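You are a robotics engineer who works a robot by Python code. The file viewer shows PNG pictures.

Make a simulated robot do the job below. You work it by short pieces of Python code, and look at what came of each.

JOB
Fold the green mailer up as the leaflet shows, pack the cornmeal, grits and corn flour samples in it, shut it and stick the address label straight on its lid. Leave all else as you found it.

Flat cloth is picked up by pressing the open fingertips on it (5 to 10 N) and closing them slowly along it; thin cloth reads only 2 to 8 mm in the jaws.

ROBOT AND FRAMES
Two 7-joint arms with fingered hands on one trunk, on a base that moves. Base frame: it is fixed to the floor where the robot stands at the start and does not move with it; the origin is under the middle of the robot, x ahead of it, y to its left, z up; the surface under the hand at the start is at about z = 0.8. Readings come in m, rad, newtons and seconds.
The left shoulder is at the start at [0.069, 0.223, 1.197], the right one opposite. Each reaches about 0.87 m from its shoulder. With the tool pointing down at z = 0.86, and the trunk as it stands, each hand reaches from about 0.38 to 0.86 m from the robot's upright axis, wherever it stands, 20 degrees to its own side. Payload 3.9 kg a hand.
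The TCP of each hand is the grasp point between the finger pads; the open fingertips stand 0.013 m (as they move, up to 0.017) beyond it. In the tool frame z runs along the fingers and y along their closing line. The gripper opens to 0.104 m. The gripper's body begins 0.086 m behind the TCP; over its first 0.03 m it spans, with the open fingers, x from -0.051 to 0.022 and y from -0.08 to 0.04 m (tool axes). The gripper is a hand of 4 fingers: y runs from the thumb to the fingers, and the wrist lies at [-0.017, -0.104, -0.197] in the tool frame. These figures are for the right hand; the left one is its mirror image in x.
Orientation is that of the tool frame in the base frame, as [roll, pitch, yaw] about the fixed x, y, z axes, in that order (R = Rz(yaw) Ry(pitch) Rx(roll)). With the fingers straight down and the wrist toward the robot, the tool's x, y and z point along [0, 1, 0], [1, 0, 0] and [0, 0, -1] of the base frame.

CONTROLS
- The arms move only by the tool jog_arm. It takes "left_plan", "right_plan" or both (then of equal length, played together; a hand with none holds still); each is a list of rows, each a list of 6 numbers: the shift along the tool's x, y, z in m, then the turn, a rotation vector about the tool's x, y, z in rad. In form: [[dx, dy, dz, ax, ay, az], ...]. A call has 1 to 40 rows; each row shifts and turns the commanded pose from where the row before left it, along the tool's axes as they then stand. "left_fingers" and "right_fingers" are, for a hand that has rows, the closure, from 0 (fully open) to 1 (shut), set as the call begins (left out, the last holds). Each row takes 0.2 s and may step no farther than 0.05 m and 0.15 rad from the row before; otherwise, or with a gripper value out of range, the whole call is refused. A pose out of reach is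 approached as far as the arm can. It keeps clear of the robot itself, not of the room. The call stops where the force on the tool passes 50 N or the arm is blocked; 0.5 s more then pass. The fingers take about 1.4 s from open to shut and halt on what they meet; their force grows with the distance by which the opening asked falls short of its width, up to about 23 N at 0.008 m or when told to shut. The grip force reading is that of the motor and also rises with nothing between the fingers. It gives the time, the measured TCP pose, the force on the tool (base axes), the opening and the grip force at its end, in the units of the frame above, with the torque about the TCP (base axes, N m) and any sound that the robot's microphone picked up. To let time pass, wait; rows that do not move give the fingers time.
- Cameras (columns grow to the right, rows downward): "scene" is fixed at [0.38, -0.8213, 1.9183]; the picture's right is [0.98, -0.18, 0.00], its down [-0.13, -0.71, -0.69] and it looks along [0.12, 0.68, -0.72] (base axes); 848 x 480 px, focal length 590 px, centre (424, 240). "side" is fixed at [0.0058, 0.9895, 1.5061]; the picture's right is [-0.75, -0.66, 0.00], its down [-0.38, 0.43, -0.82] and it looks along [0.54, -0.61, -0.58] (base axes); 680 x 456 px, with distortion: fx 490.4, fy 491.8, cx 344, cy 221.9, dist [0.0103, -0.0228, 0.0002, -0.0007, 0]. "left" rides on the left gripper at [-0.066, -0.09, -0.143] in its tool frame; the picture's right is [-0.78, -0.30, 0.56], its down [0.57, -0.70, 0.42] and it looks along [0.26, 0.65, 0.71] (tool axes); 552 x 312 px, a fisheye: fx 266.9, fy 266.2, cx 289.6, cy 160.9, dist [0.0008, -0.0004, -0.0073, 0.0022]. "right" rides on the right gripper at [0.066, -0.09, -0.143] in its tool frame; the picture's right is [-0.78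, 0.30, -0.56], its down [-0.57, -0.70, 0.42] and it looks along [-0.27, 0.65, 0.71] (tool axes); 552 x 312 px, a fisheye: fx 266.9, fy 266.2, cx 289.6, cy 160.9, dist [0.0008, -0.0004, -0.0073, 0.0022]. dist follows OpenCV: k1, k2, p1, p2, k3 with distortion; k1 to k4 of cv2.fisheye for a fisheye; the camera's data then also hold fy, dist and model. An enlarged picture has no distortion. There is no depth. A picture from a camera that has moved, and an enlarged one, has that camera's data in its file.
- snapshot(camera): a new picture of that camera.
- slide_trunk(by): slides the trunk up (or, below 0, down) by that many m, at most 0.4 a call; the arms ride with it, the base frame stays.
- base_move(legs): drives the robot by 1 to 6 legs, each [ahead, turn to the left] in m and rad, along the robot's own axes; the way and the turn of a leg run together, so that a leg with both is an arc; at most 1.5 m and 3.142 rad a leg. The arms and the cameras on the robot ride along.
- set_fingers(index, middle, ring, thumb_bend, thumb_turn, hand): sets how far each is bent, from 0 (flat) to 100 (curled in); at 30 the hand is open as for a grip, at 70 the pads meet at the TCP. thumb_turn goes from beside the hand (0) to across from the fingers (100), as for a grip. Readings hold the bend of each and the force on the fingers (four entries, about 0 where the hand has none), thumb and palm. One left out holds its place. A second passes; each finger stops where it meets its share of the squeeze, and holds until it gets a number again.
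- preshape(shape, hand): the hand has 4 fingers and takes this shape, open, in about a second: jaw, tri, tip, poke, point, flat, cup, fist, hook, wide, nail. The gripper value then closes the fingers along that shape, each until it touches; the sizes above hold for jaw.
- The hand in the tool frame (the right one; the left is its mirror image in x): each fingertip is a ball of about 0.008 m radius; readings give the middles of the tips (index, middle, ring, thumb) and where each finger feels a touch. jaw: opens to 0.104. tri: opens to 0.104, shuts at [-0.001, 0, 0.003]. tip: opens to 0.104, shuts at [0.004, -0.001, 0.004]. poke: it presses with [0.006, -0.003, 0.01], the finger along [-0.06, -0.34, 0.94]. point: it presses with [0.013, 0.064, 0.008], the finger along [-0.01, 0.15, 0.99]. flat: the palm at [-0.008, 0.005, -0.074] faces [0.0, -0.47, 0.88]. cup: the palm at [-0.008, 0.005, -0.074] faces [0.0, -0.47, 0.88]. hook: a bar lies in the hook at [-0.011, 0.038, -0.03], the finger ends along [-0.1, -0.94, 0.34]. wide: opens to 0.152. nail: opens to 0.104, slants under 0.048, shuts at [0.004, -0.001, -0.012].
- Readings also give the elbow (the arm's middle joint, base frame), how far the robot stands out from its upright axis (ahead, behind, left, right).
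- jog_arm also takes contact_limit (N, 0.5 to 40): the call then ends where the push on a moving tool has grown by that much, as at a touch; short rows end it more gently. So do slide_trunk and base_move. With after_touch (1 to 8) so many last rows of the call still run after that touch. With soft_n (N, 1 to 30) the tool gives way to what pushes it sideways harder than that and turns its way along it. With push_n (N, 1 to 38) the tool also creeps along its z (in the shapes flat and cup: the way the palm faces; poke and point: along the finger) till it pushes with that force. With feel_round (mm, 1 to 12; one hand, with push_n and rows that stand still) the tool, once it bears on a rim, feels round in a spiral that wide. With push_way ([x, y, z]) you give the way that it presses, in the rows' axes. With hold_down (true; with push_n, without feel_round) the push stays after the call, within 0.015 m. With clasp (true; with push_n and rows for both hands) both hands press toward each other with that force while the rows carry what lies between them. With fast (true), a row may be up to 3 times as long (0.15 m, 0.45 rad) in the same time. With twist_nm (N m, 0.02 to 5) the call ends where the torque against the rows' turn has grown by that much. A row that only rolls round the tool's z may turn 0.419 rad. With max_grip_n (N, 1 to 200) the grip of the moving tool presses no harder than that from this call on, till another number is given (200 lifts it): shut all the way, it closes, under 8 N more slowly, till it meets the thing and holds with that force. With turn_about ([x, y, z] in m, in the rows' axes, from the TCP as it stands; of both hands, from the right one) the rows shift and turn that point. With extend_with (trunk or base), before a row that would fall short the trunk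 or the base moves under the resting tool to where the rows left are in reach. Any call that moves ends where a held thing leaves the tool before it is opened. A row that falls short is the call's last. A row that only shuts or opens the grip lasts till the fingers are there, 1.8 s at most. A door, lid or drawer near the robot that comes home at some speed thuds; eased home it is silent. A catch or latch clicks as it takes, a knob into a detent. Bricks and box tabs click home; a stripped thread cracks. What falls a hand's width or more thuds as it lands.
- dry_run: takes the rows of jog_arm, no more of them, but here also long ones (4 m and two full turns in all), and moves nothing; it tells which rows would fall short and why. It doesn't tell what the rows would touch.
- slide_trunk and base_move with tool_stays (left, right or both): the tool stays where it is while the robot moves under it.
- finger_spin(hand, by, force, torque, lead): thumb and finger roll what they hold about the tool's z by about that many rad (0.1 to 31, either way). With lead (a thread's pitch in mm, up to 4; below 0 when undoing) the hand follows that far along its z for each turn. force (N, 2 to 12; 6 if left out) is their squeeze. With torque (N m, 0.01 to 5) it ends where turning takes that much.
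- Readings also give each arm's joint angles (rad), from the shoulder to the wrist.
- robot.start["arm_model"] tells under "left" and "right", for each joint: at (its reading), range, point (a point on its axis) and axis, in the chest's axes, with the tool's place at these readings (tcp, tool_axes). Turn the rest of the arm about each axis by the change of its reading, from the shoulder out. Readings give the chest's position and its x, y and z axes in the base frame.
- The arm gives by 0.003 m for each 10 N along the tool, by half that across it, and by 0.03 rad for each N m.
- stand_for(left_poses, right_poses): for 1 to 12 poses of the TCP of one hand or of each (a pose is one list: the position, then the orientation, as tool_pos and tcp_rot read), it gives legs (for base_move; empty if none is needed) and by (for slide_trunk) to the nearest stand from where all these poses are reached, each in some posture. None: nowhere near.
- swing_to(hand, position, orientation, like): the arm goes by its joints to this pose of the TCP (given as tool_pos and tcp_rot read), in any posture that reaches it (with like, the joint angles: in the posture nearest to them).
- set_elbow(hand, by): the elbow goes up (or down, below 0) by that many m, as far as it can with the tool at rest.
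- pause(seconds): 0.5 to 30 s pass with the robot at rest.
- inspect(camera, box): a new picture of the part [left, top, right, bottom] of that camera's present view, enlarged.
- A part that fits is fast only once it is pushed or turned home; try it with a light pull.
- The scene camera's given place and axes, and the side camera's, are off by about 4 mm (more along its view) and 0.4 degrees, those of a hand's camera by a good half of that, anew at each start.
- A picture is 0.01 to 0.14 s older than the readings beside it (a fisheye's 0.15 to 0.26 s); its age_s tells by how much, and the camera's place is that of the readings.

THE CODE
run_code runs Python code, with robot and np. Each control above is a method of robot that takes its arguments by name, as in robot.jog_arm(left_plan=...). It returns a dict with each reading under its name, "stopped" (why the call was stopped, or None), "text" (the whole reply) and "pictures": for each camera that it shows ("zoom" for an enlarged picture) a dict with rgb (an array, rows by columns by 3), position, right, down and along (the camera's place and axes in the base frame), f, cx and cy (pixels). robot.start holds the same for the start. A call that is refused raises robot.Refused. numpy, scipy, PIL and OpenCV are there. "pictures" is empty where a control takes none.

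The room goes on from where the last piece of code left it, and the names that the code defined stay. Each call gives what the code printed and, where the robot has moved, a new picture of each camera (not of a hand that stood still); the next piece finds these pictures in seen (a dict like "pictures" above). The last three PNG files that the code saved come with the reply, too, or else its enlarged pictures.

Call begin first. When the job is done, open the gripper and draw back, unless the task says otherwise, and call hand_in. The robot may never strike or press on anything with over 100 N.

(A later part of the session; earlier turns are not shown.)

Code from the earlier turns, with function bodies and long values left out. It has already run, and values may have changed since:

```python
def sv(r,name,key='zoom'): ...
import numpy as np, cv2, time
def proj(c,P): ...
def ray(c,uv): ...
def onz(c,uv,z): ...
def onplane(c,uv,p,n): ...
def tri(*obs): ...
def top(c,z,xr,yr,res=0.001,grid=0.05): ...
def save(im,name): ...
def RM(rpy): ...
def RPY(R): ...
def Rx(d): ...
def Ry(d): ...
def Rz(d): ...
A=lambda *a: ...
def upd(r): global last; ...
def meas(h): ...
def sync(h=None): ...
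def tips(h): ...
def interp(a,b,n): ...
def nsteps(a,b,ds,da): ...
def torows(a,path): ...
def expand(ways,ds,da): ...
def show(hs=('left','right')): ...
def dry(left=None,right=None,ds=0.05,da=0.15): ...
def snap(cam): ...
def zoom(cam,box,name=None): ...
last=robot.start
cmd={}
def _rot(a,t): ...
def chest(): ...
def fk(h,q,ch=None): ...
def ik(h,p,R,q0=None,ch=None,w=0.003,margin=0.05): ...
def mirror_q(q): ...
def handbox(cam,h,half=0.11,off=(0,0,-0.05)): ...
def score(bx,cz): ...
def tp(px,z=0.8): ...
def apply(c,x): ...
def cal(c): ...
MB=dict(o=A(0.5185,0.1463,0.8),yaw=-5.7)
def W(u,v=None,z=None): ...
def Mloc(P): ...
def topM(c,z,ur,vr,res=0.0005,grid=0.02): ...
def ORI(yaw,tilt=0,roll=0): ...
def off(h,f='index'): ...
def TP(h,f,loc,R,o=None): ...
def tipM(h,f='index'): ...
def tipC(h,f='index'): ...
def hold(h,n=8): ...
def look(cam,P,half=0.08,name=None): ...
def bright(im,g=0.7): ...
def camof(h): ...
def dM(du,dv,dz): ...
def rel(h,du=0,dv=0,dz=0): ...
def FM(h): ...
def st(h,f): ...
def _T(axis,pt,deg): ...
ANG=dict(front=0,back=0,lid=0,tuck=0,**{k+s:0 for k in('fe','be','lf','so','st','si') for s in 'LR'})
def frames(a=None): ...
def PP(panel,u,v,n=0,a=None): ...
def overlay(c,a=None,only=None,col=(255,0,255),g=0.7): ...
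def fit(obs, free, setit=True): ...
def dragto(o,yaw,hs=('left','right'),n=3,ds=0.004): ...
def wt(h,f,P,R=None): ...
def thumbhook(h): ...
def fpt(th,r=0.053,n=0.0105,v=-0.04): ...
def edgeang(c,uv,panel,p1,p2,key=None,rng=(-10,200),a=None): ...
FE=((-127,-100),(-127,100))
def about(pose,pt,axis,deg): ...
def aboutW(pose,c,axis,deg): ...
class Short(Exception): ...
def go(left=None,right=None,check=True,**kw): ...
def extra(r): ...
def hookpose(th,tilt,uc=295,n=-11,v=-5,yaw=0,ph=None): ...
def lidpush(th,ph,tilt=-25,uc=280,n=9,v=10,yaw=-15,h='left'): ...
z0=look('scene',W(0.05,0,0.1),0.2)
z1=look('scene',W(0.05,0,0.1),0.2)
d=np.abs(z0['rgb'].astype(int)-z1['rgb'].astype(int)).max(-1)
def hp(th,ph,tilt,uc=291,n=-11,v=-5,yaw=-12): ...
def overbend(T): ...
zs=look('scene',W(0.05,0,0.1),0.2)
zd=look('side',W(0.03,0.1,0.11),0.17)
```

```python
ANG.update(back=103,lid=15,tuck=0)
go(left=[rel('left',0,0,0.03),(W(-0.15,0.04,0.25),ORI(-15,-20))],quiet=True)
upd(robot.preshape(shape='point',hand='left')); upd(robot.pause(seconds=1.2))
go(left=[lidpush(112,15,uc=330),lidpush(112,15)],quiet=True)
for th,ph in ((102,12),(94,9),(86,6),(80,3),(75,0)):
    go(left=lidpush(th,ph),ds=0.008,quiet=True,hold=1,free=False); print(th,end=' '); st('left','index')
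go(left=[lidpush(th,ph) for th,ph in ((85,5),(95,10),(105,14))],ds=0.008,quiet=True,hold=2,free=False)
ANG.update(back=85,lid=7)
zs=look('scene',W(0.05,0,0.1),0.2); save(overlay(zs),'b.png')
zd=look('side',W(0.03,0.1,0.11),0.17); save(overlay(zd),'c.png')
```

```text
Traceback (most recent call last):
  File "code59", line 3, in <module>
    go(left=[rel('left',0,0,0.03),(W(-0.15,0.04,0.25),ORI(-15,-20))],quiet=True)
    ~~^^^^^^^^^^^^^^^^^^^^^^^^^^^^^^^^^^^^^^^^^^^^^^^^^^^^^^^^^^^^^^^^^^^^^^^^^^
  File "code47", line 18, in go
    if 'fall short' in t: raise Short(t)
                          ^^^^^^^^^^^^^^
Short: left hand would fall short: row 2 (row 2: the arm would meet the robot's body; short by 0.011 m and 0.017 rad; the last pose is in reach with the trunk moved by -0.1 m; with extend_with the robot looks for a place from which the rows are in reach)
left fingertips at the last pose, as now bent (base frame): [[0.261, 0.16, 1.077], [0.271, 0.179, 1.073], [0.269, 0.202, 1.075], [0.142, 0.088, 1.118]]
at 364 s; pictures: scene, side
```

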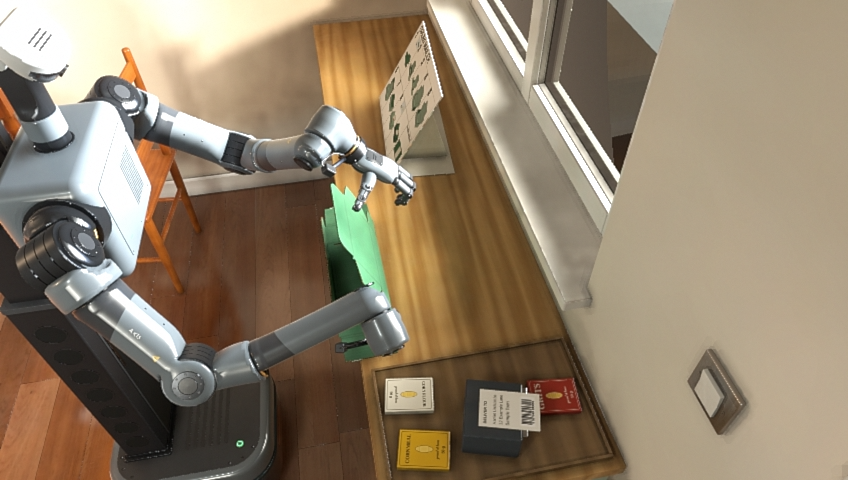

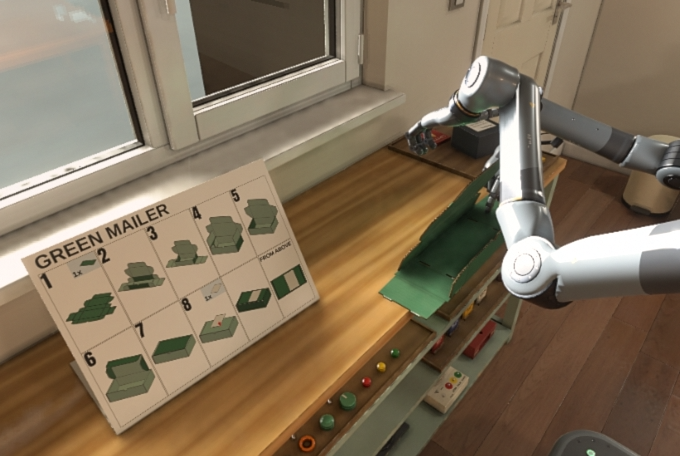

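```python
go(left=[rel('left',0,0,0.03),(W(-0.09,0.09,0.25),ORI(-35,-15))],quiet=True)
upd(robot.preshape(shape='point',hand='left')); upd(robot.pause(seconds=1.2))
kw=dict(yaw=-35,v=40,tilt=-22)
go(left=[lidpush(110,15,uc=335,**kw),lidpush(110,15,**kw)],quiet=True)
for th,ph in ((102,12),(94,9),(86,6),(80,3),(75,0)):
    go(left=lidpush(th,ph,**kw),ds=0.008,quiet=True,hold=1,free=False); print(th,end=' '); st('left','index')
go(left=[lidpush(th,ph,**kw) for th,ph in ((85,5),(95,10),(105,14))],ds=0.008,quiet=True,hold=2,free=False)
ANG.update(back=85,lid=7)
zs=look('scene',W(0.05,0,0.1),0.2); save(overlay(zs),'b.png')
zd=look('side',W(0.03,0.1,0.11),0.17); save(overlay(zd),'c.png')
```

```text
Traceback (most recent call last):
  File "code60", line 5, in <module>
    go(left=[lidpush(110,15,uc=335,**kw),lidpush(110,15,**kw)],quiet=True)
    ~~^^^^^^^^^^^^^^^^^^^^^^^^^^^^^^^^^^^^^^^^^^^^^^^^^^^^^^^^^^^^^^^^^^^^
  File "code47", line 18, in go
    if 'fall short' in t: raise Short(t)
                          ^^^^^^^^^^^^^^
Short: left hand would fall short: row 1, 2 (row 1: the arm would meet the robot's body; short by 0.053 m and 0.105 rad; another posture of the arm reaches the last pose; with extend_with the robot looks for a place from which the rows are in reach)
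left fingertips at the last pose, as now bent (base frame): [[0.336, 0.178, 0.982], [0.277, 0.245, 1.007], [0.283, 0.263, 1.011], [0.299, 0.196, 0.994]]
at 370 s; pictures: scene, right, left, side
```

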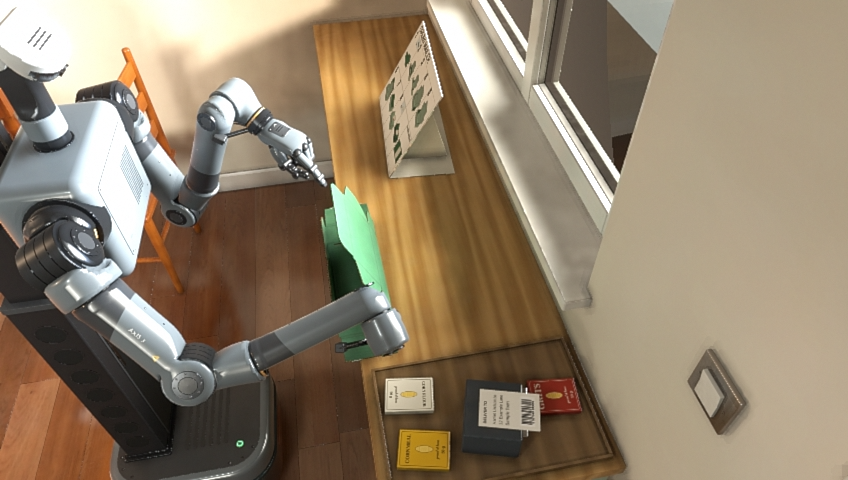

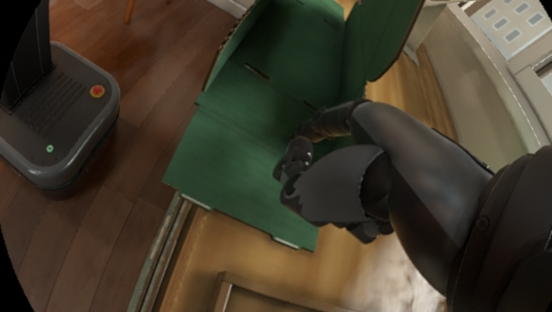

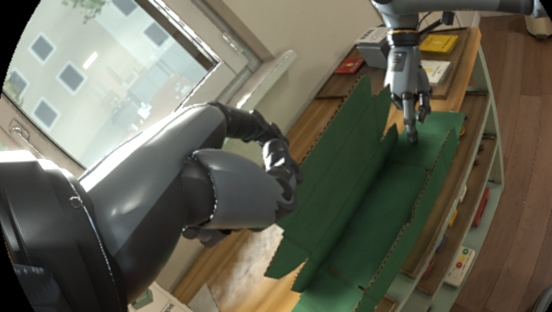

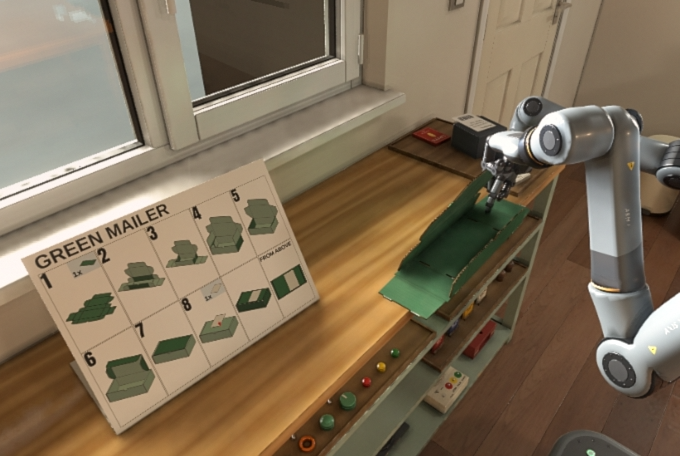

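```python
def elbow(h,by):
    r=upd(robot.set_elbow(hand=h,by=by)); print(extra(r),r[h+'_joint angles'],r[h+'_elbow'])
print(last['left_joint angles'],last['left_elbow'])
elbow('left',0.1)
kw=dict(yaw=-50,v=45,tilt=-20)
w=[lidpush(108,15,uc=335,**kw),lidpush(108,15,**kw)]
print(dry(left=w))
```

```text
[0.202, -0.04, -0.325, 2.51, 0.166, -1.801, -0.054] [-0.0072, 0.3418, 0.9201]
left hand out of reach, approached as far as the arm can: row 1 [0.202, -0.04, -0.325, 2.51, 0.166, -1.801, -0.054] [-0.0072, 0.3418, 0.9201]
left hand would fall short: row 1 (row 1: the arm would meet the robot's body; short by 0.036 m and 0.227 rad; another posture of the arm reaches the last pose; with extend_with the robot looks for a place from which the rows are in reach)
left fingertips at the last pose, as now bent (base frame): [[0.341, 0.183, 0.986], [0.302, 0.262, 1.014], [0.314, 0.278, 1.018], [0.311, 0.21, 1.0]]
at 370 s; pictures: scene, side
```

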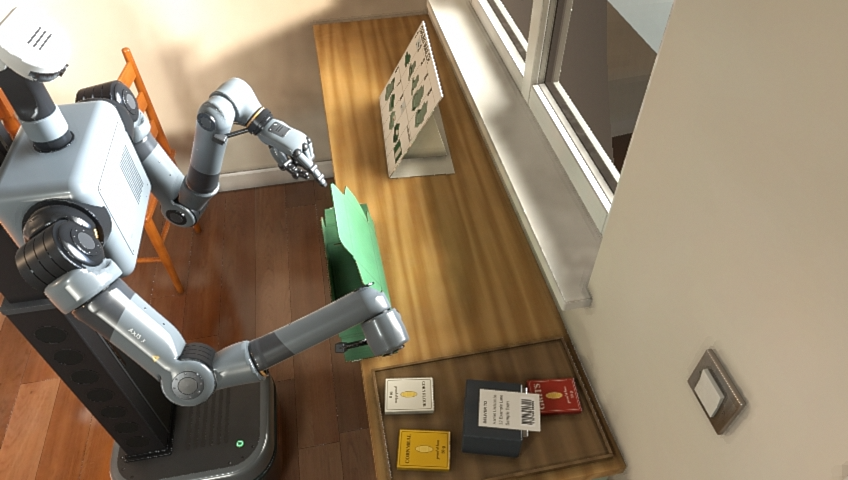

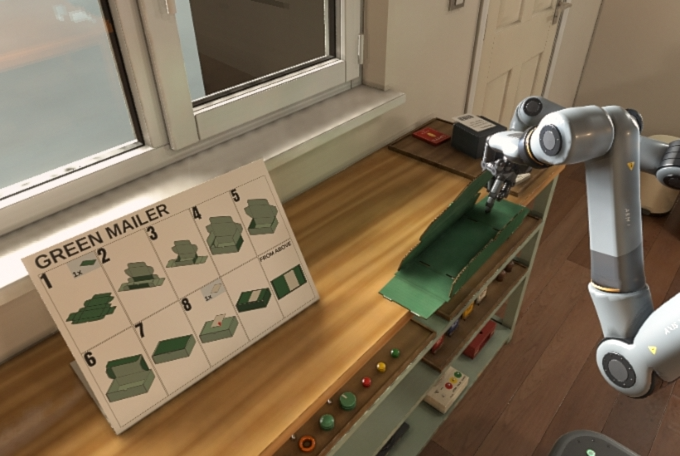

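```python
go(left=rel('left',0.08,0.04,0.0))
elbow('left',0.12)
w=[lidpush(108,15,uc=345,**kw),lidpush(108,15,**kw)]
go(left=w)
for th,ph in ((102,12),(94,9),(86,6),(80,3),(75,0)):
    go(left=lidpush(th,ph,**kw),ds=0.008,quiet=True,hold=1,free=False); print(th,end=' '); st('left','index')
go(left=[lidpush(th,ph,**kw) for th,ph in ((85,5),(95,10),(102,14))],ds=0.008,quiet=True,hold=2,free=False)
ANG.update(back=85,lid=7)
zs=look('scene',W(0.05,0,0.1),0.2); save(overlay(zs),'b.png')
zd=look('side',W(0.03,0.1,0.11),0.17); save(overlay(zd),'c.png')
```

```text
left p [0.3733 0.2697 1.0511] err mm [-1.1 -0.8  1.2] 0.3deg F [0.4, 0.9, -0.8] ff [0.0, 0.0, 0.1, 0.0, 0.0, 0.0] gap 0.0
 [0.429, 0.977, -0.368, 2.354, 0.836, -1.189, 0.49] [0.037, 0.5932, 1.058]
  left p [0.3134 0.2374 0.9618] err mm [ 1.3  1.6 -1.8] 0.3deg F [0.9, 0.3, 0.2] ff [0.0, 0.0, 0.0, 0.0, 0.1, 0.0] gap 0.0
102 [-19.6  44.7 199.3] [-0.1  0.5  0.5] [0.0, 0.0, 0.0, 0.0, 0.0, 0.0] None [-0.0125, 0.0619, 0.0002] 
94 [ 16.7  44.5 211.5] [-0.3 -0.1  0.2] [0.0, 0.0, 0.1, 0.0, 0.0, 0.0] None [-0.0125, 0.0619, 0.0002] 
86 [ 54.9  45.1 217.8] [ 0.1 -1.8  0.1] [0.1, 0.0, 0.1, 0.0, 0.0, 0.0] None [-0.012, 0.0626, 0.0003] 
80 [ 85.4  45.6 217.3] [ 0.7 -0.   0. ] [0.1, 0.0, 0.0, 0.0, 0.0, 0.1] None [-0.012, 0.0626, 0.0003] 
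75 [109.8  43.7 213.8] [-0.8 -0.2  0.3] [0.4, 0.0, 0.0, 0.1, 0.0, 0.1] [[-0.009, 0.0715, 0.0055], None, None, None] [-0.0135, 0.0623, -0.0001]
at 390 s; pictures: scene, left, side, b.png, c.png
```

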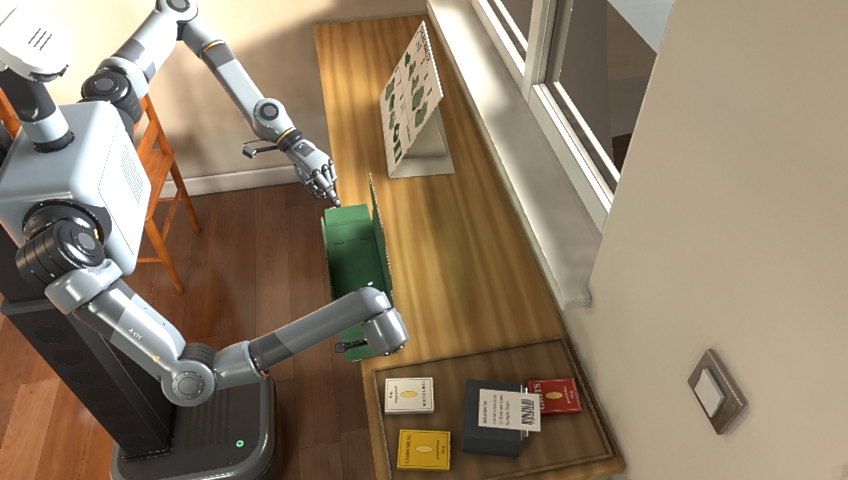

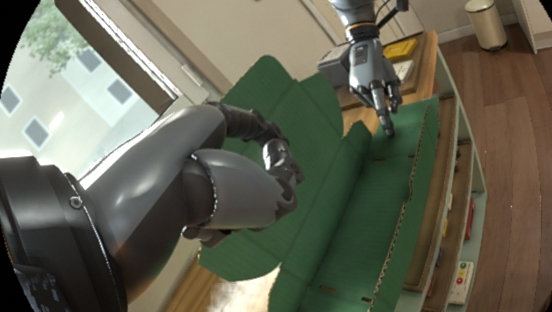

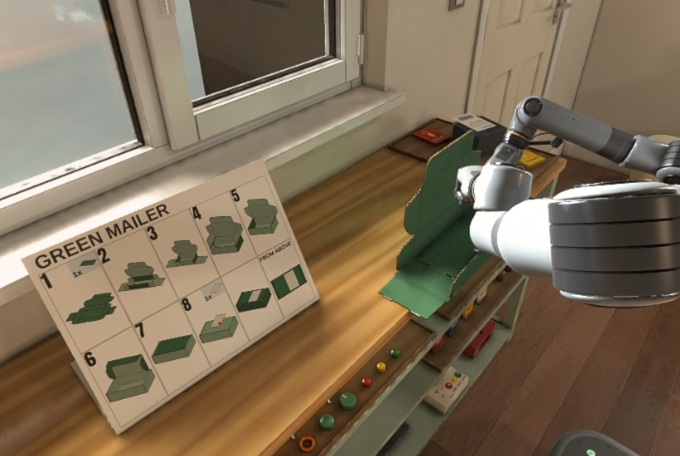

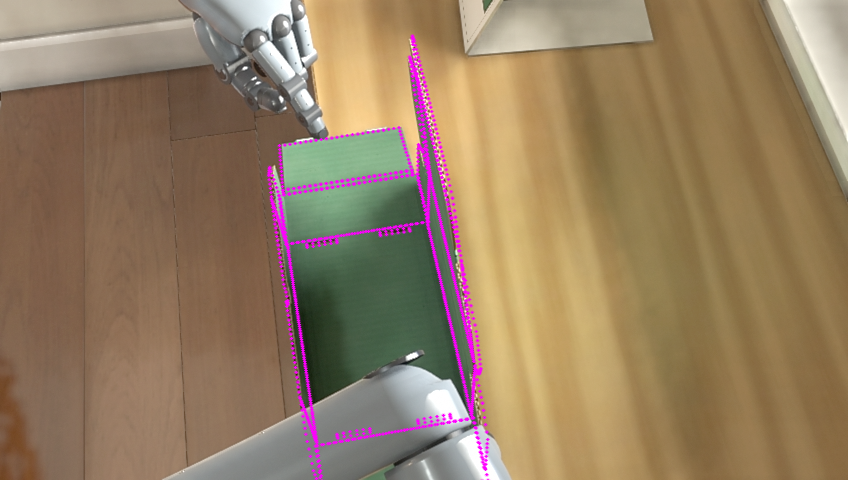

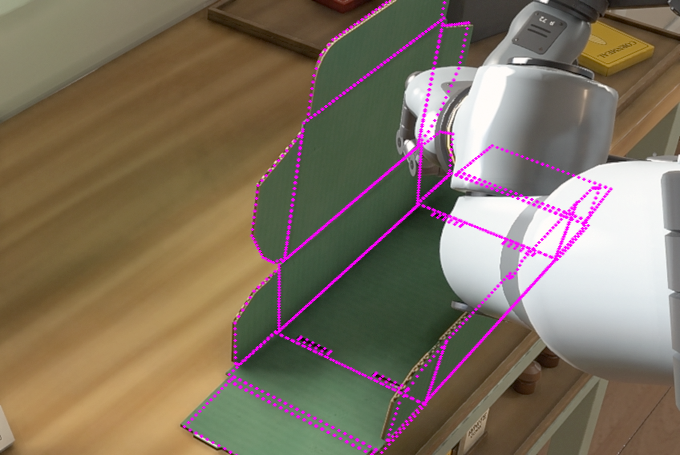

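```python
def unhold(h,dz=0.02):
    go(**{h:rel(h,0,0,dz)},quiet=True,ds=0.01); go(**{h:(None,None)},quiet=True)
def press(h,u,v,R,n=20,z0=0.016,f='index'):
    go(**{h:TP(h,f,(u,v,z0),R)},quiet=True,ds=0.015)
    go(**{h:TP(h,f,(u,v,0.003),R)},ds=0.001,contact_limit=2,quiet=True); 
    way=cmd[h][1].T@A(0,0,-1)
    r=upd(robot.jog_arm(**{h+'_plan':[[0]*6]*8},push_n=n,hold_down=True,push_way=[float(x) for x in way])); sync(h); st(h,f)
unhold('right',0.03); go(right=rel('right',0,0,0.07),quiet=True)
go(left=(W(-0.02,0.24,0.15),ORI(-70,0)))
r=upd(robot.base_move(legs=[[0.04,0]],tool_stays='both')); print(extra(r),r['robot x, y, heading'])
RR=ORI(52,14)
go(right=[TP('right','index',(0.0,-0.08,0.11),RR),TP('right','index',(0.022,-0.005,0.07),RR)])
zs=look('scene',W(0.03,0,0.04),0.17); save(overlay(zs),'a.png')
```

```text
left p [0.3607 0.3801 0.9525] err mm [-0.4  0.2  2.5] 0.2deg F [0.3, 0.1, -0.7] ff [0.0, 0.0, 0.0, 0.0, 0.0, 0.0] gap 0.0958
 [-0.1213, 0.1442, -0.003]
  right p [0.3864 0.0812 0.8826] err mm [ 0.8  1.8 -3.4] 0.3deg F [0.0, 0.0, -0.2] ff [0.0, 0.0, 0.1, 0.0, 0.0, 0.0] gap 0.0957
at 399 s; pictures: scene, right, left, side, a.png
```

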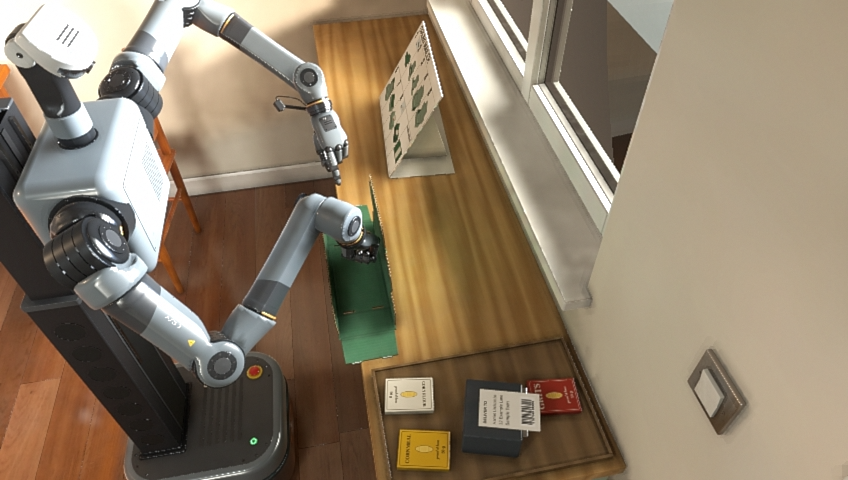

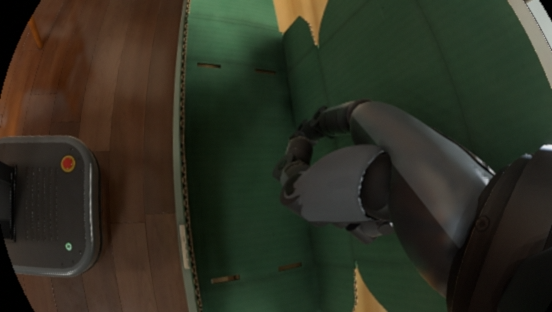

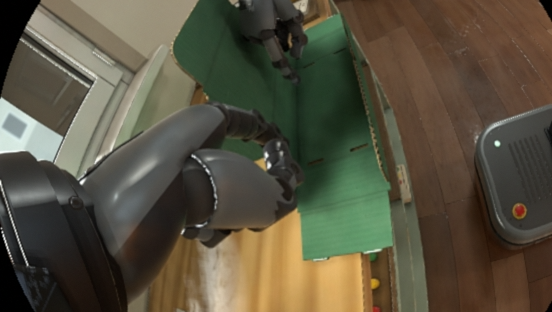

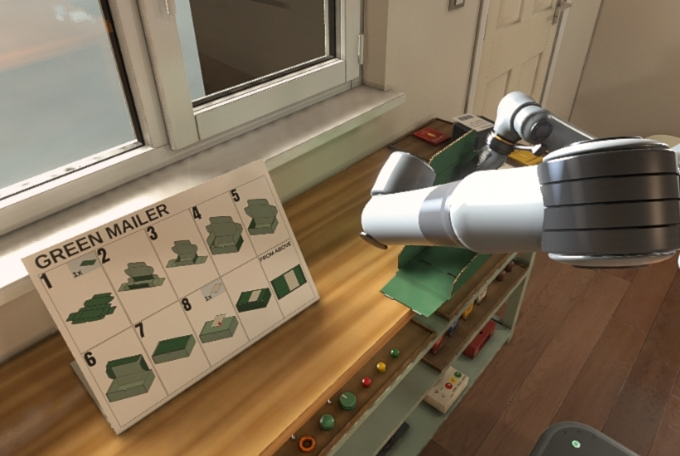

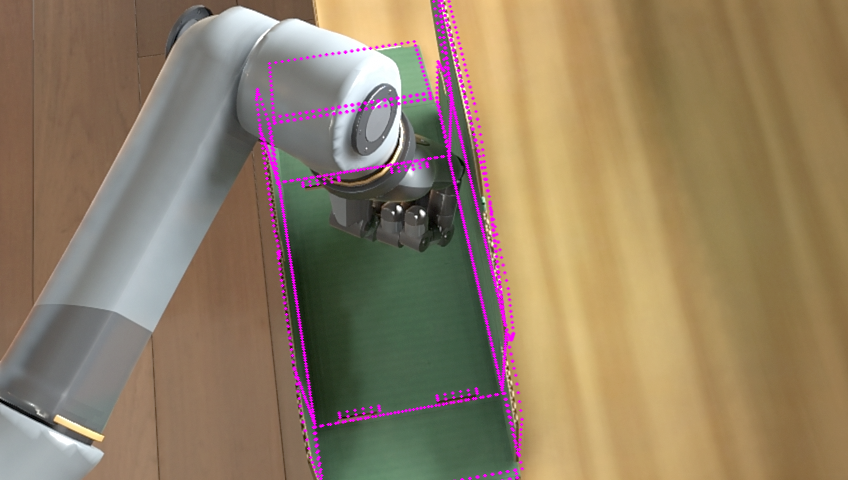

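```python
LEAF=np.array([A(0.5185,0.486,0.804)+s*A(0.153,-0.014,0.258)+t*A(0.027,0.419,0) for s in np.linspace(0,1,16) for t in np.linspace(0,1,22)])
def segd(a,b,P):
    t=np.clip((P-a)@(b-a)/((b-a)@(b-a)),0,1); return np.min(np.linalg.norm(P-(a+t[:,None]*(b-a)),axis=1))
def leafclear(poses,h='left'):
    q=np.array(last[h+'_joint angles']); out=[]
    for p,R in poses:
        q,e=ik(h,p,R,q); _,_,pts,_=fk(h,q)
        out.append((round(min(segd(pts[3],pts[5],LEAF)-0.05,segd(pts[5],pts[6],LEAF)-0.055,segd(pts[6],p+R@A(0.01,0,-0.07),LEAF)-0.05),3),round(e,3)))
    return out
press('right',0.022,-0.005,RR,20)
def earpt(name,al,r=45,hh=25,n=-9.5):
    g=1 if name[-1]=='L' else -1; s=1 if name[0]=='b' else -1
    return PP(name,s*(64.3+hh),g*(112.5+r),n,a={name:al})
def earpose(name,al,yaw,tilt=10,**k):
    h='left' if name[-1]=='L' else 'right'
    return TP(h,'index',earpt(name,al,**k),ORI(-yaw if h=='left' else yaw,tilt))
seq=[(0,90),(20,85),(45,75),(70,63),(90,55),(110,48),(125,45)]
w0=[TP('left','index',(0.03,0.215,0.09),ORI(-85,10)),TP('left','index',(0.088,0.20,0.05),ORI(-90,10)),earpose('beL',0,90,n=-18)]
print(leafclear(w0+[earpose('beL',a,y) for a,y in seq]))
print(dry(left=w0+[earpose('beL',a,y) for a,y in seq]))
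```

```text
[20.8 -3.5  9.2] [-3.8 -4.8 19.8] [19.4, 0.0, 0.1, 0.1, 0.0, 0.0] [[0.0149, 0.0675, 0.0063], None, None, None] [0.0136, 0.0622, 0.0002] 
[(np.float64(0.127), 0.0), (np.float64(0.072), 0.0), (np.float64(0.084), 0.0), (np.float64(0.091), 0.0), (np.float64(0.11), 0.0), (np.float64(0.136), 0.0), (np.float64(0.162), 0.0), (np.float64(0.182), 0.0), (np.float64(0.198), 0.0), (np.float64(0.207), 0.0)]
every row is in reach
left fingertips at the last pose, as now bent (base frame): [[0.41, 0.235, 0.831], [0.384, 0.293, 0.898], [0.395, 0.308, 0.903], [0.387, 0.25, 0.863]]
at 404 s; pictures: scene, right, side
```

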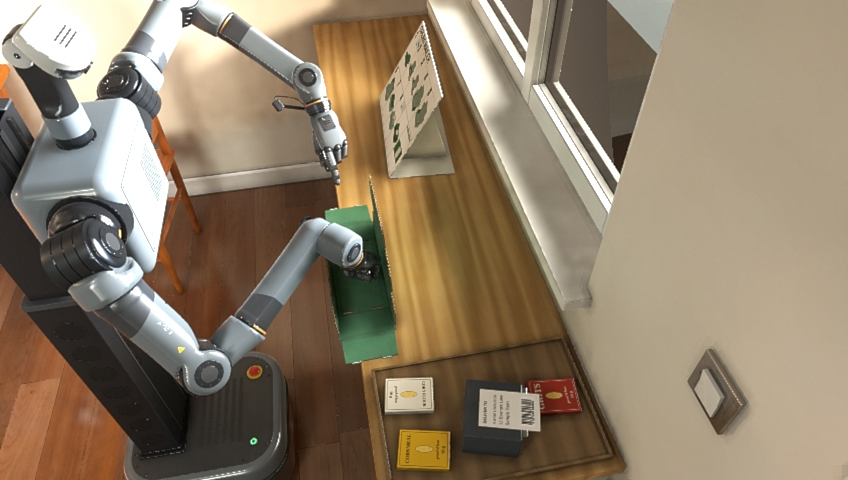

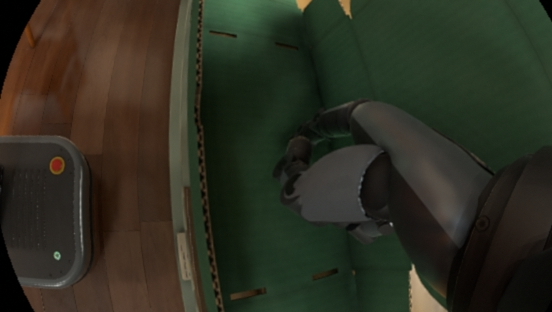

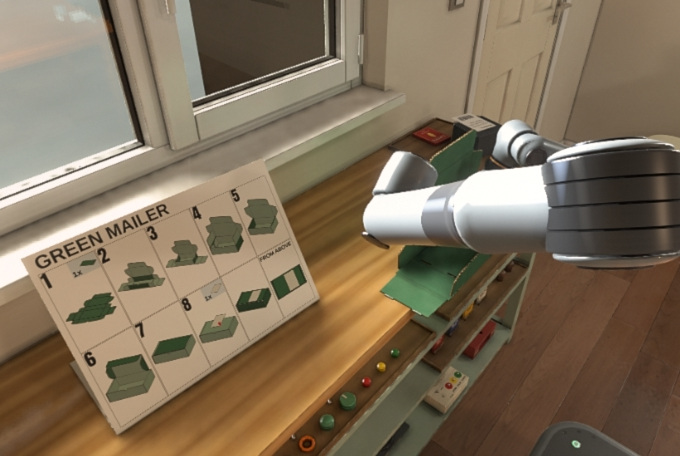

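```python
go(left=w0,ds=0.02)
for a_,y_ in [(0,90),(20,85),(45,75),(70,63),(90,55),(105,50),(120,45)]:
    go(left=earpose('beL',a_,y_),ds=0.005,da=0.05,quiet=True,hold=1,free=False); print(a_,end=' '); st('left','index')
z1=look('right',W(0.04,0.11,0.03),0.09); save(overlay(z1,dict(beL=120)),'a.png')
go(left=[earpose('beL',a_,y_) for a_,y_ in [(105,50),(90,55),(75,60),(60,65)]],ds=0.006,da=0.06,quiet=True,hold=2,free=False); st('left','index')
z2=look('right',W(0.04,0.11,0.03),0.09); save(overlay(z2,dict(beL=85)),'b.png')
zs=look('scene',W(0.03,0.05,0.04),0.14); save(overlay(zs,dict(beL=85)),'c.png')
```

```text
left p [0.4788 0.362  0.8362] err mm [-0.5 -0.7  1.4] 0.4deg F [0.8, 0.8, -0.1] ff [0.0, 0.0, 0.0, 0.1, 0.0, 0.0] gap 0.0958
0 [ 76.  156.9  25.4] [-0.7  0.8 -0.2] [0.1, 0.1, 0.0, 0.0, 0.1, 0.0] None [-0.0132, 0.0622, -0.0008] 
20 [ 61.1 157.4  28.5] [0.6 0.6 0.7] [0.7, 0.0, 0.0, 0.1, 0.0, 0.0] [[-0.021, 0.0611, -0.0184], None, None, None] [-0.0132, 0.0622, -0.0008] 
45 [ 41.4 150.6  28.8] [1.5 0.5 0.5] [1.1, 0.0, 0.1, 0.1, 0.0, 0.1] [[-0.0213, 0.0637, -0.0172], None, None, None] [-0.0126, 0.0623, -0.0001] 
70 [ 27.4 137.4  30.6] [-0.2  1.2  0. ] [1.0, 0.0, 0.0, 0.0, 0.1, 0.1] [[-0.0196, 0.0648, -0.0152], None, None, None] [-0.0126, 0.0623, -0.0001] 
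90 [ 22.1 121.6  31.7] [ 0.1  0.8 -0.3] [1.0, 0.0, 0.1, 0.1, 0.0, 0.0] [[-0.0182, 0.0664, -0.0178], None, None, None] [-0.0126, 0.0623, -0.0001] 
105 [ 21.3 111.5  30.9] [ 0.   1.3 -0.5] [0.9, 0.1, 0.0, 0.0, 0.0, 0.1] [[-0.0167, 0.0685, -0.0165], None, None, None] [-0.0126, 0.0623, -0.0001] 
120 [22.1 97.6 32.3] [-1.2  0.6 -0.1] [0.8, 0.0, 0.1, 0.0, 0.0, 0.0] [[-0.0166, 0.0679, -0.0169], None, None, None] [-0.0126, 0.0623, -0.0001] 
[ 33.2 143.6  31.3] [ 0.6  0.2 -0.1] [0.0, 0.1, 0.1, 0.0, 0.1, 0.0] None [-0.0126, 0.0623, -0.0001]
at 421 s; pictures: scene, right, left, side, a.png, b.png, c.png
```

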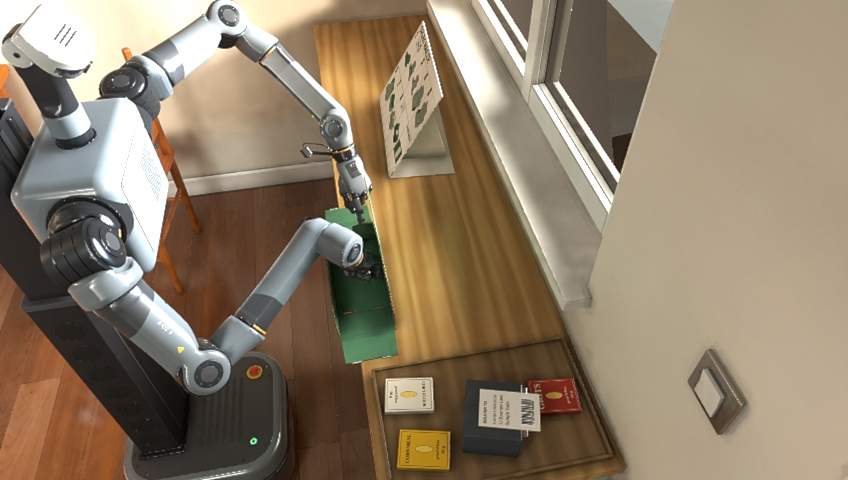

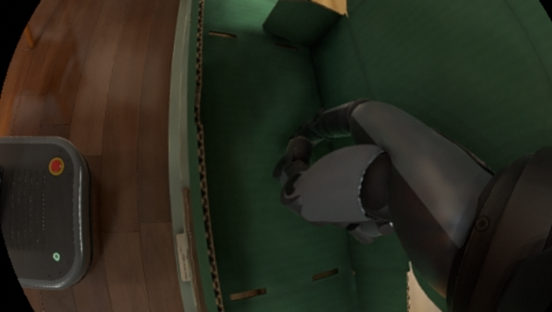

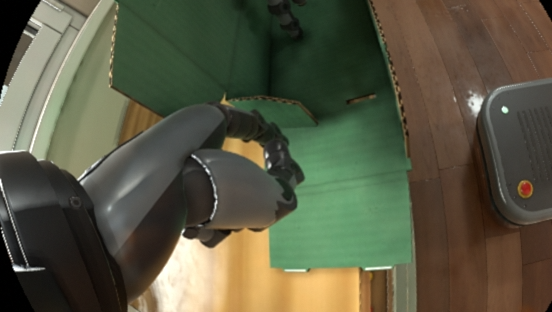

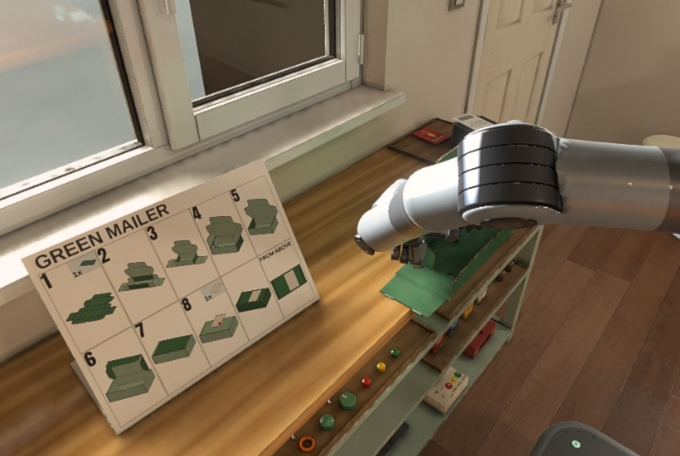

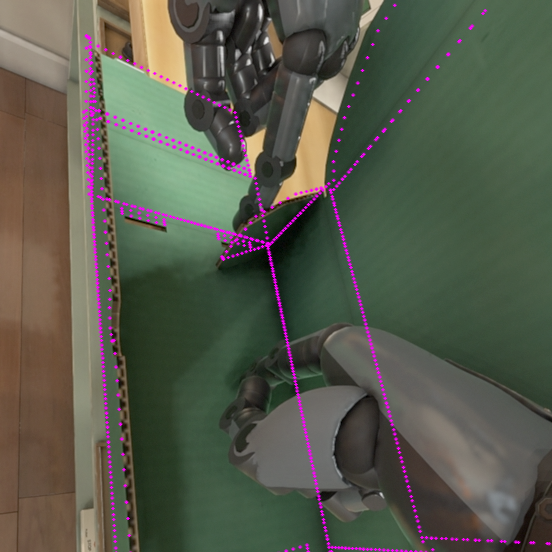

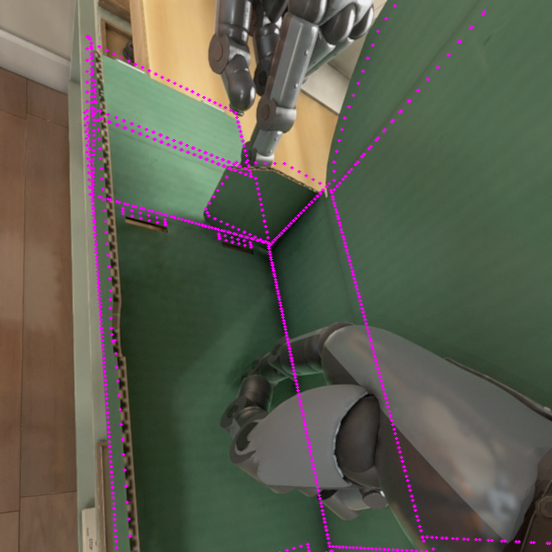

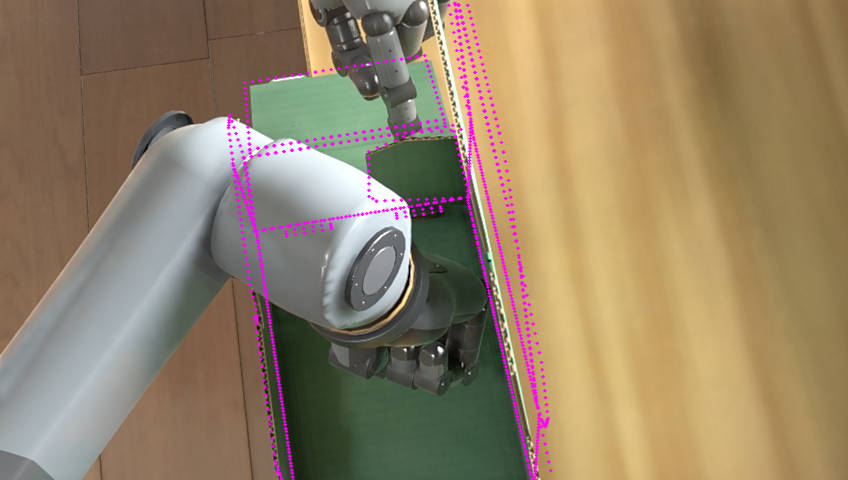

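```python
ANG.update(beL=84,back=89); MB['o']=A(0.390,0.139,0.8); MB['yaw']=1.6
w0=[TP('left','index',(0.02,0.20,0.05),ORI(-60,10)),TP('left','index',(-0.09,0.20,0.05),ORI(-55,10)),earpose('feL',0,55,n=-18)]
seq=[(0,55),(20,55),(45,55),(70,58),(90,63),(105,68),(119,72)]
print(dry(left=w0+[earpose('feL',a,y) for a,y in seq]))
go(left=w0,ds=0.02)
for a_,y_ in seq:
    go(left=earpose('feL',a_,y_),ds=0.005,da=0.05,quiet=True,hold=1,free=False); print(a_,end=' '); st('left','index')
z1=look('right',W(-0.02,0.11,0.03),0.09); save(overlay(z1,dict(feL=119)),'a.png')
go(left=[earpose('feL',a_,y_) for a_,y_ in [(105,68),(90,63),(75,60),(60,58)]],ds=0.006,da=0.06,quiet=True,hold=2,free=False); st('left','index')
z2=look('right',W(-0.02,0.11,0.03),0.09); save(overlay(z2,dict(feL=85)),'b.png')
z3=look('left',W(0,0.11,0.03),0.09); save(overlay(z3,dict(feL=85)),'c.png')
```

```text
every row is in reach
left fingertips at the last pose, as now bent (base frame): [[0.364, 0.236, 0.832], [0.367, 0.3, 0.899], [0.384, 0.308, 0.904], [0.35, 0.26, 0.864]]
  left p [0.2746 0.35   0.836 ] err mm [ 0.3 -0.9  0.8] 0.2deg F [-0.6, -0.4, 0.8] ff [0.0, 0.0, 0.0, 0.0, 0.0, 0.1] gap 0.0
0 [-75.1 158.2  25.2] [-0.3  0.   0.2] [0.0, 0.0, 0.0, 0.0, 0.1, 0.1] None [-0.0126, 0.0623, -0.0001] 
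20 [-60.5 155.4  27.3] [-0.8 -0.8 -0.4] [1.1, 0.0, 0.0, 0.0, 0.0, 0.0] [[-0.0083, 0.0669, -0.0178], None, None, None] [-0.0126, 0.0623, -0.0001] 
45 [-41.9 150.6  29. ] [-1.   1.4 -0.8] [1.1, 0.0, 0.0, 0.1, 0.0, 0.1] [[-0.0111, 0.0687, -0.0165], None, None, None] [-0.0125, 0.0625, -0.0001] 
70 [-27.  135.5  31.1] [-1.   0.5  0.4] [1.0, 0.1, 0.0, 0.2, 0.1, 0.1] [[-0.0146, 0.0677, -0.017], None, None, None] [-0.0129, 0.0635, -0.0001] 
90 [-21.8 120.1  31.9] [-0.1  1.4  1. ] [0.7, 0.1, 0.0, 0.1, 0.1, 0.0] [[-0.017, 0.0689, -0.0182], None, None, None] [-0.0129, 0.0638, -0.001] 
105 [-21.6 113.8  32.2] [-0.5  1.2  0.2] [0.7, 0.0, 0.1, 0.1, 0.0, 0.0] [[-0.0166, 0.0649, -0.016], None, None, None] [-0.0117, 0.0595, 0.0004] 
119 [-22.2  94.4  31.9] [0.9 1.  0.9] [1.0, 0.0, 0.1, 0.0, 0.0, 0.0] [[-0.0183, 0.0711, -0.0028], None, None, None] [-0.0125, 0.0639, -0.0002] 
[-33.9 143.2  31.4] [-0.3 -0.4 -0.5] [0.1, 0.1, 0.0, 0.0, 0.0, 0.0] None [-0.0126, 0.0626, -0.0007]
at 435 s; pictures: scene, left, side, a.png, b.png, c.png
```

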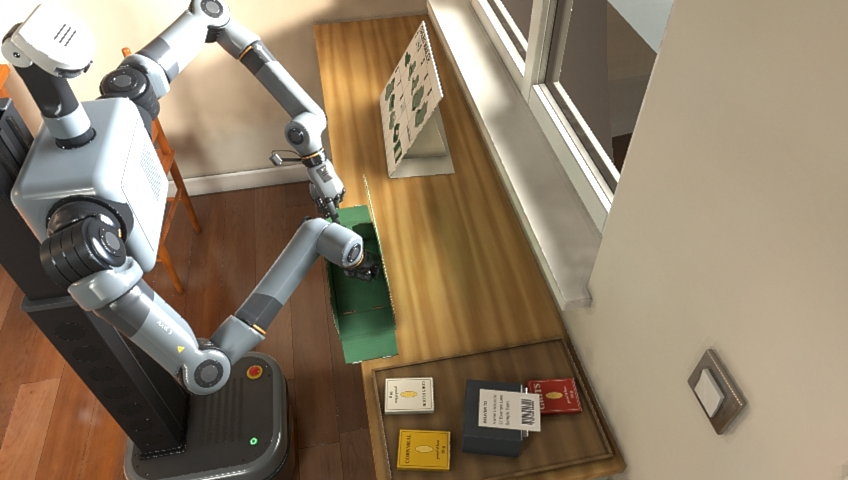

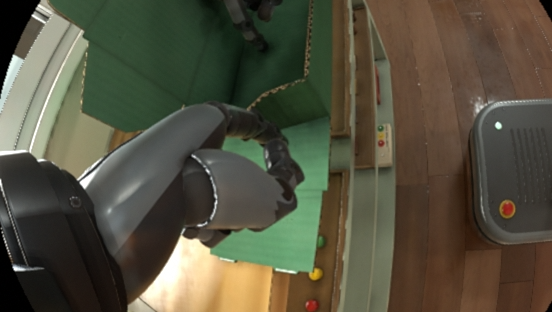

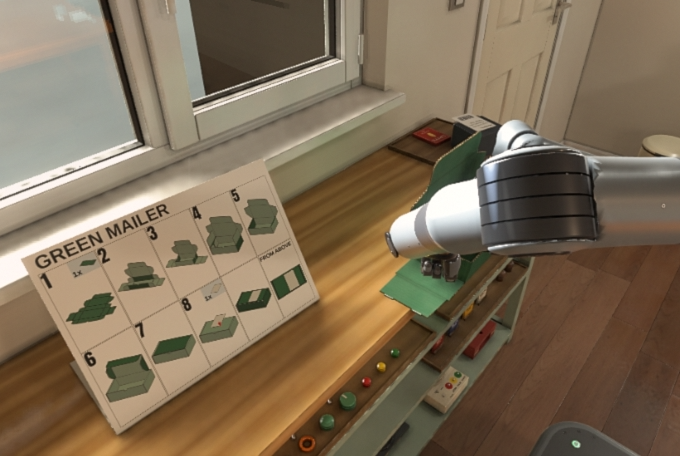

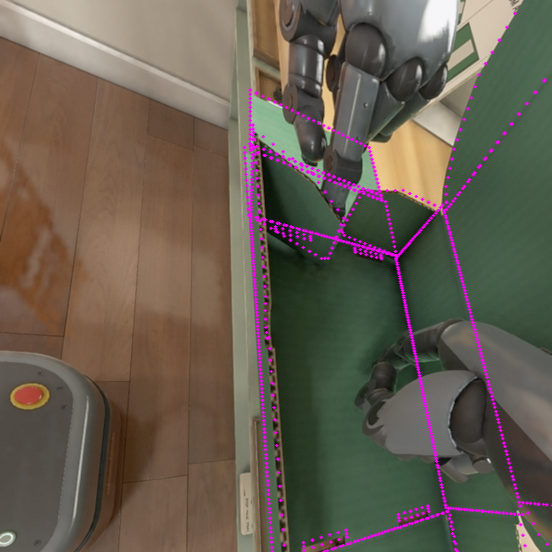

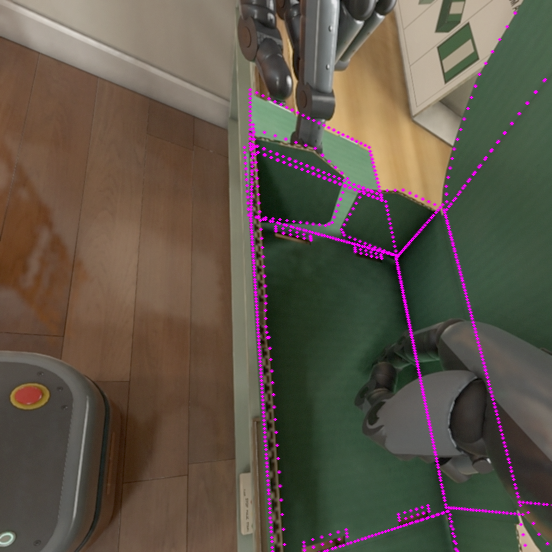

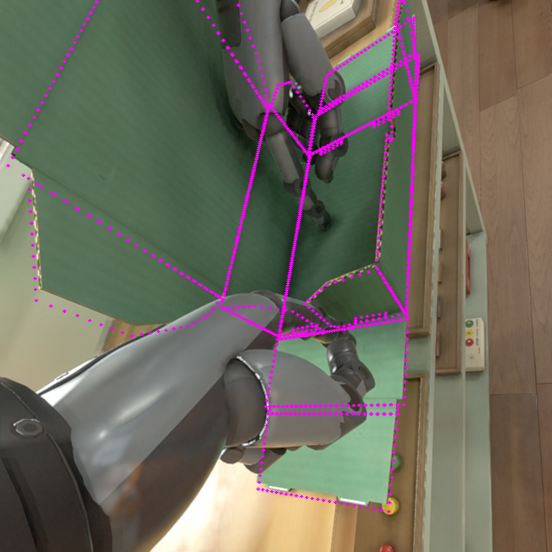

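```python
ANG.update(feL=85)
go(left=[TP('left','index',(-0.03,0.16,0.05),ORI(-58,10)),TP('left','index',(-0.02,0.16,0.11),ORI(-55,12))],quiet=True)
unhold('right',0.03)
go(right=[rel('right',-0.01,0,0.065),TP('right','index',(0.0,-0.2,0.105),ORI(70,10))],quiet=True)
RL=ORI(-52,14)
go(left=[TP('left','index',(0.005,0.05,0.11),RL),TP('left','index',(0.02,0.0,0.07),RL)])
press('left',0.02,0.0,RL,20)
w0=[TP('right','index',(0.03,-0.215,0.09),ORI(85,10)),TP('right','index',(0.088,-0.20,0.05),ORI(90,10)),earpose('beR',0,90,n=-18)]
seq=[(0,90),(20,85),(45,75),(70,63),(90,55),(105,50),(120,45)]
print(dry(right=w0+[earpose('beR',a,y) for a,y in seq]))
go(right=w0,ds=0.02)
z1=look('right',W(0.05,-0.14,0.03),0.1); save(overlay(z1),'a.png')
```

```text
left p [0.3807 0.1931 0.8866] err mm [-0.2 -1.4  2.1] 0.2deg F [-0.2, 0.2, 0.3] ff [0.0, 0.1, 0.1, 0.0, 0.0, 0.0] gap 0.096
[22.2 -1.8 11.2] [-3.8  3.5 20.1] [20.1, 0.0, 0.0, 0.0, 0.0, 0.0] [[-0.0141, 0.0668, 0.0076], None, None, None] [-0.013, 0.0611, -0.0004] 
every row is in reach
right fingertips at the last pose, as now bent (base frame): [[0.413, 0.041, 0.827], [0.391, -0.017, 0.894], [0.404, -0.032, 0.9], [0.391, 0.025, 0.858]]
  right p [ 0.4927 -0.0764  0.8355] err mm [ 0.8  0.9 -0.9] 0.4deg F [-0.2, 0.9, -0.9] ff [0.0, 0.0, 0.0, 0.1, 0.0, 0.0] gap 0.0961
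at 452 s; pictures: scene, right, left, side, a.png
```

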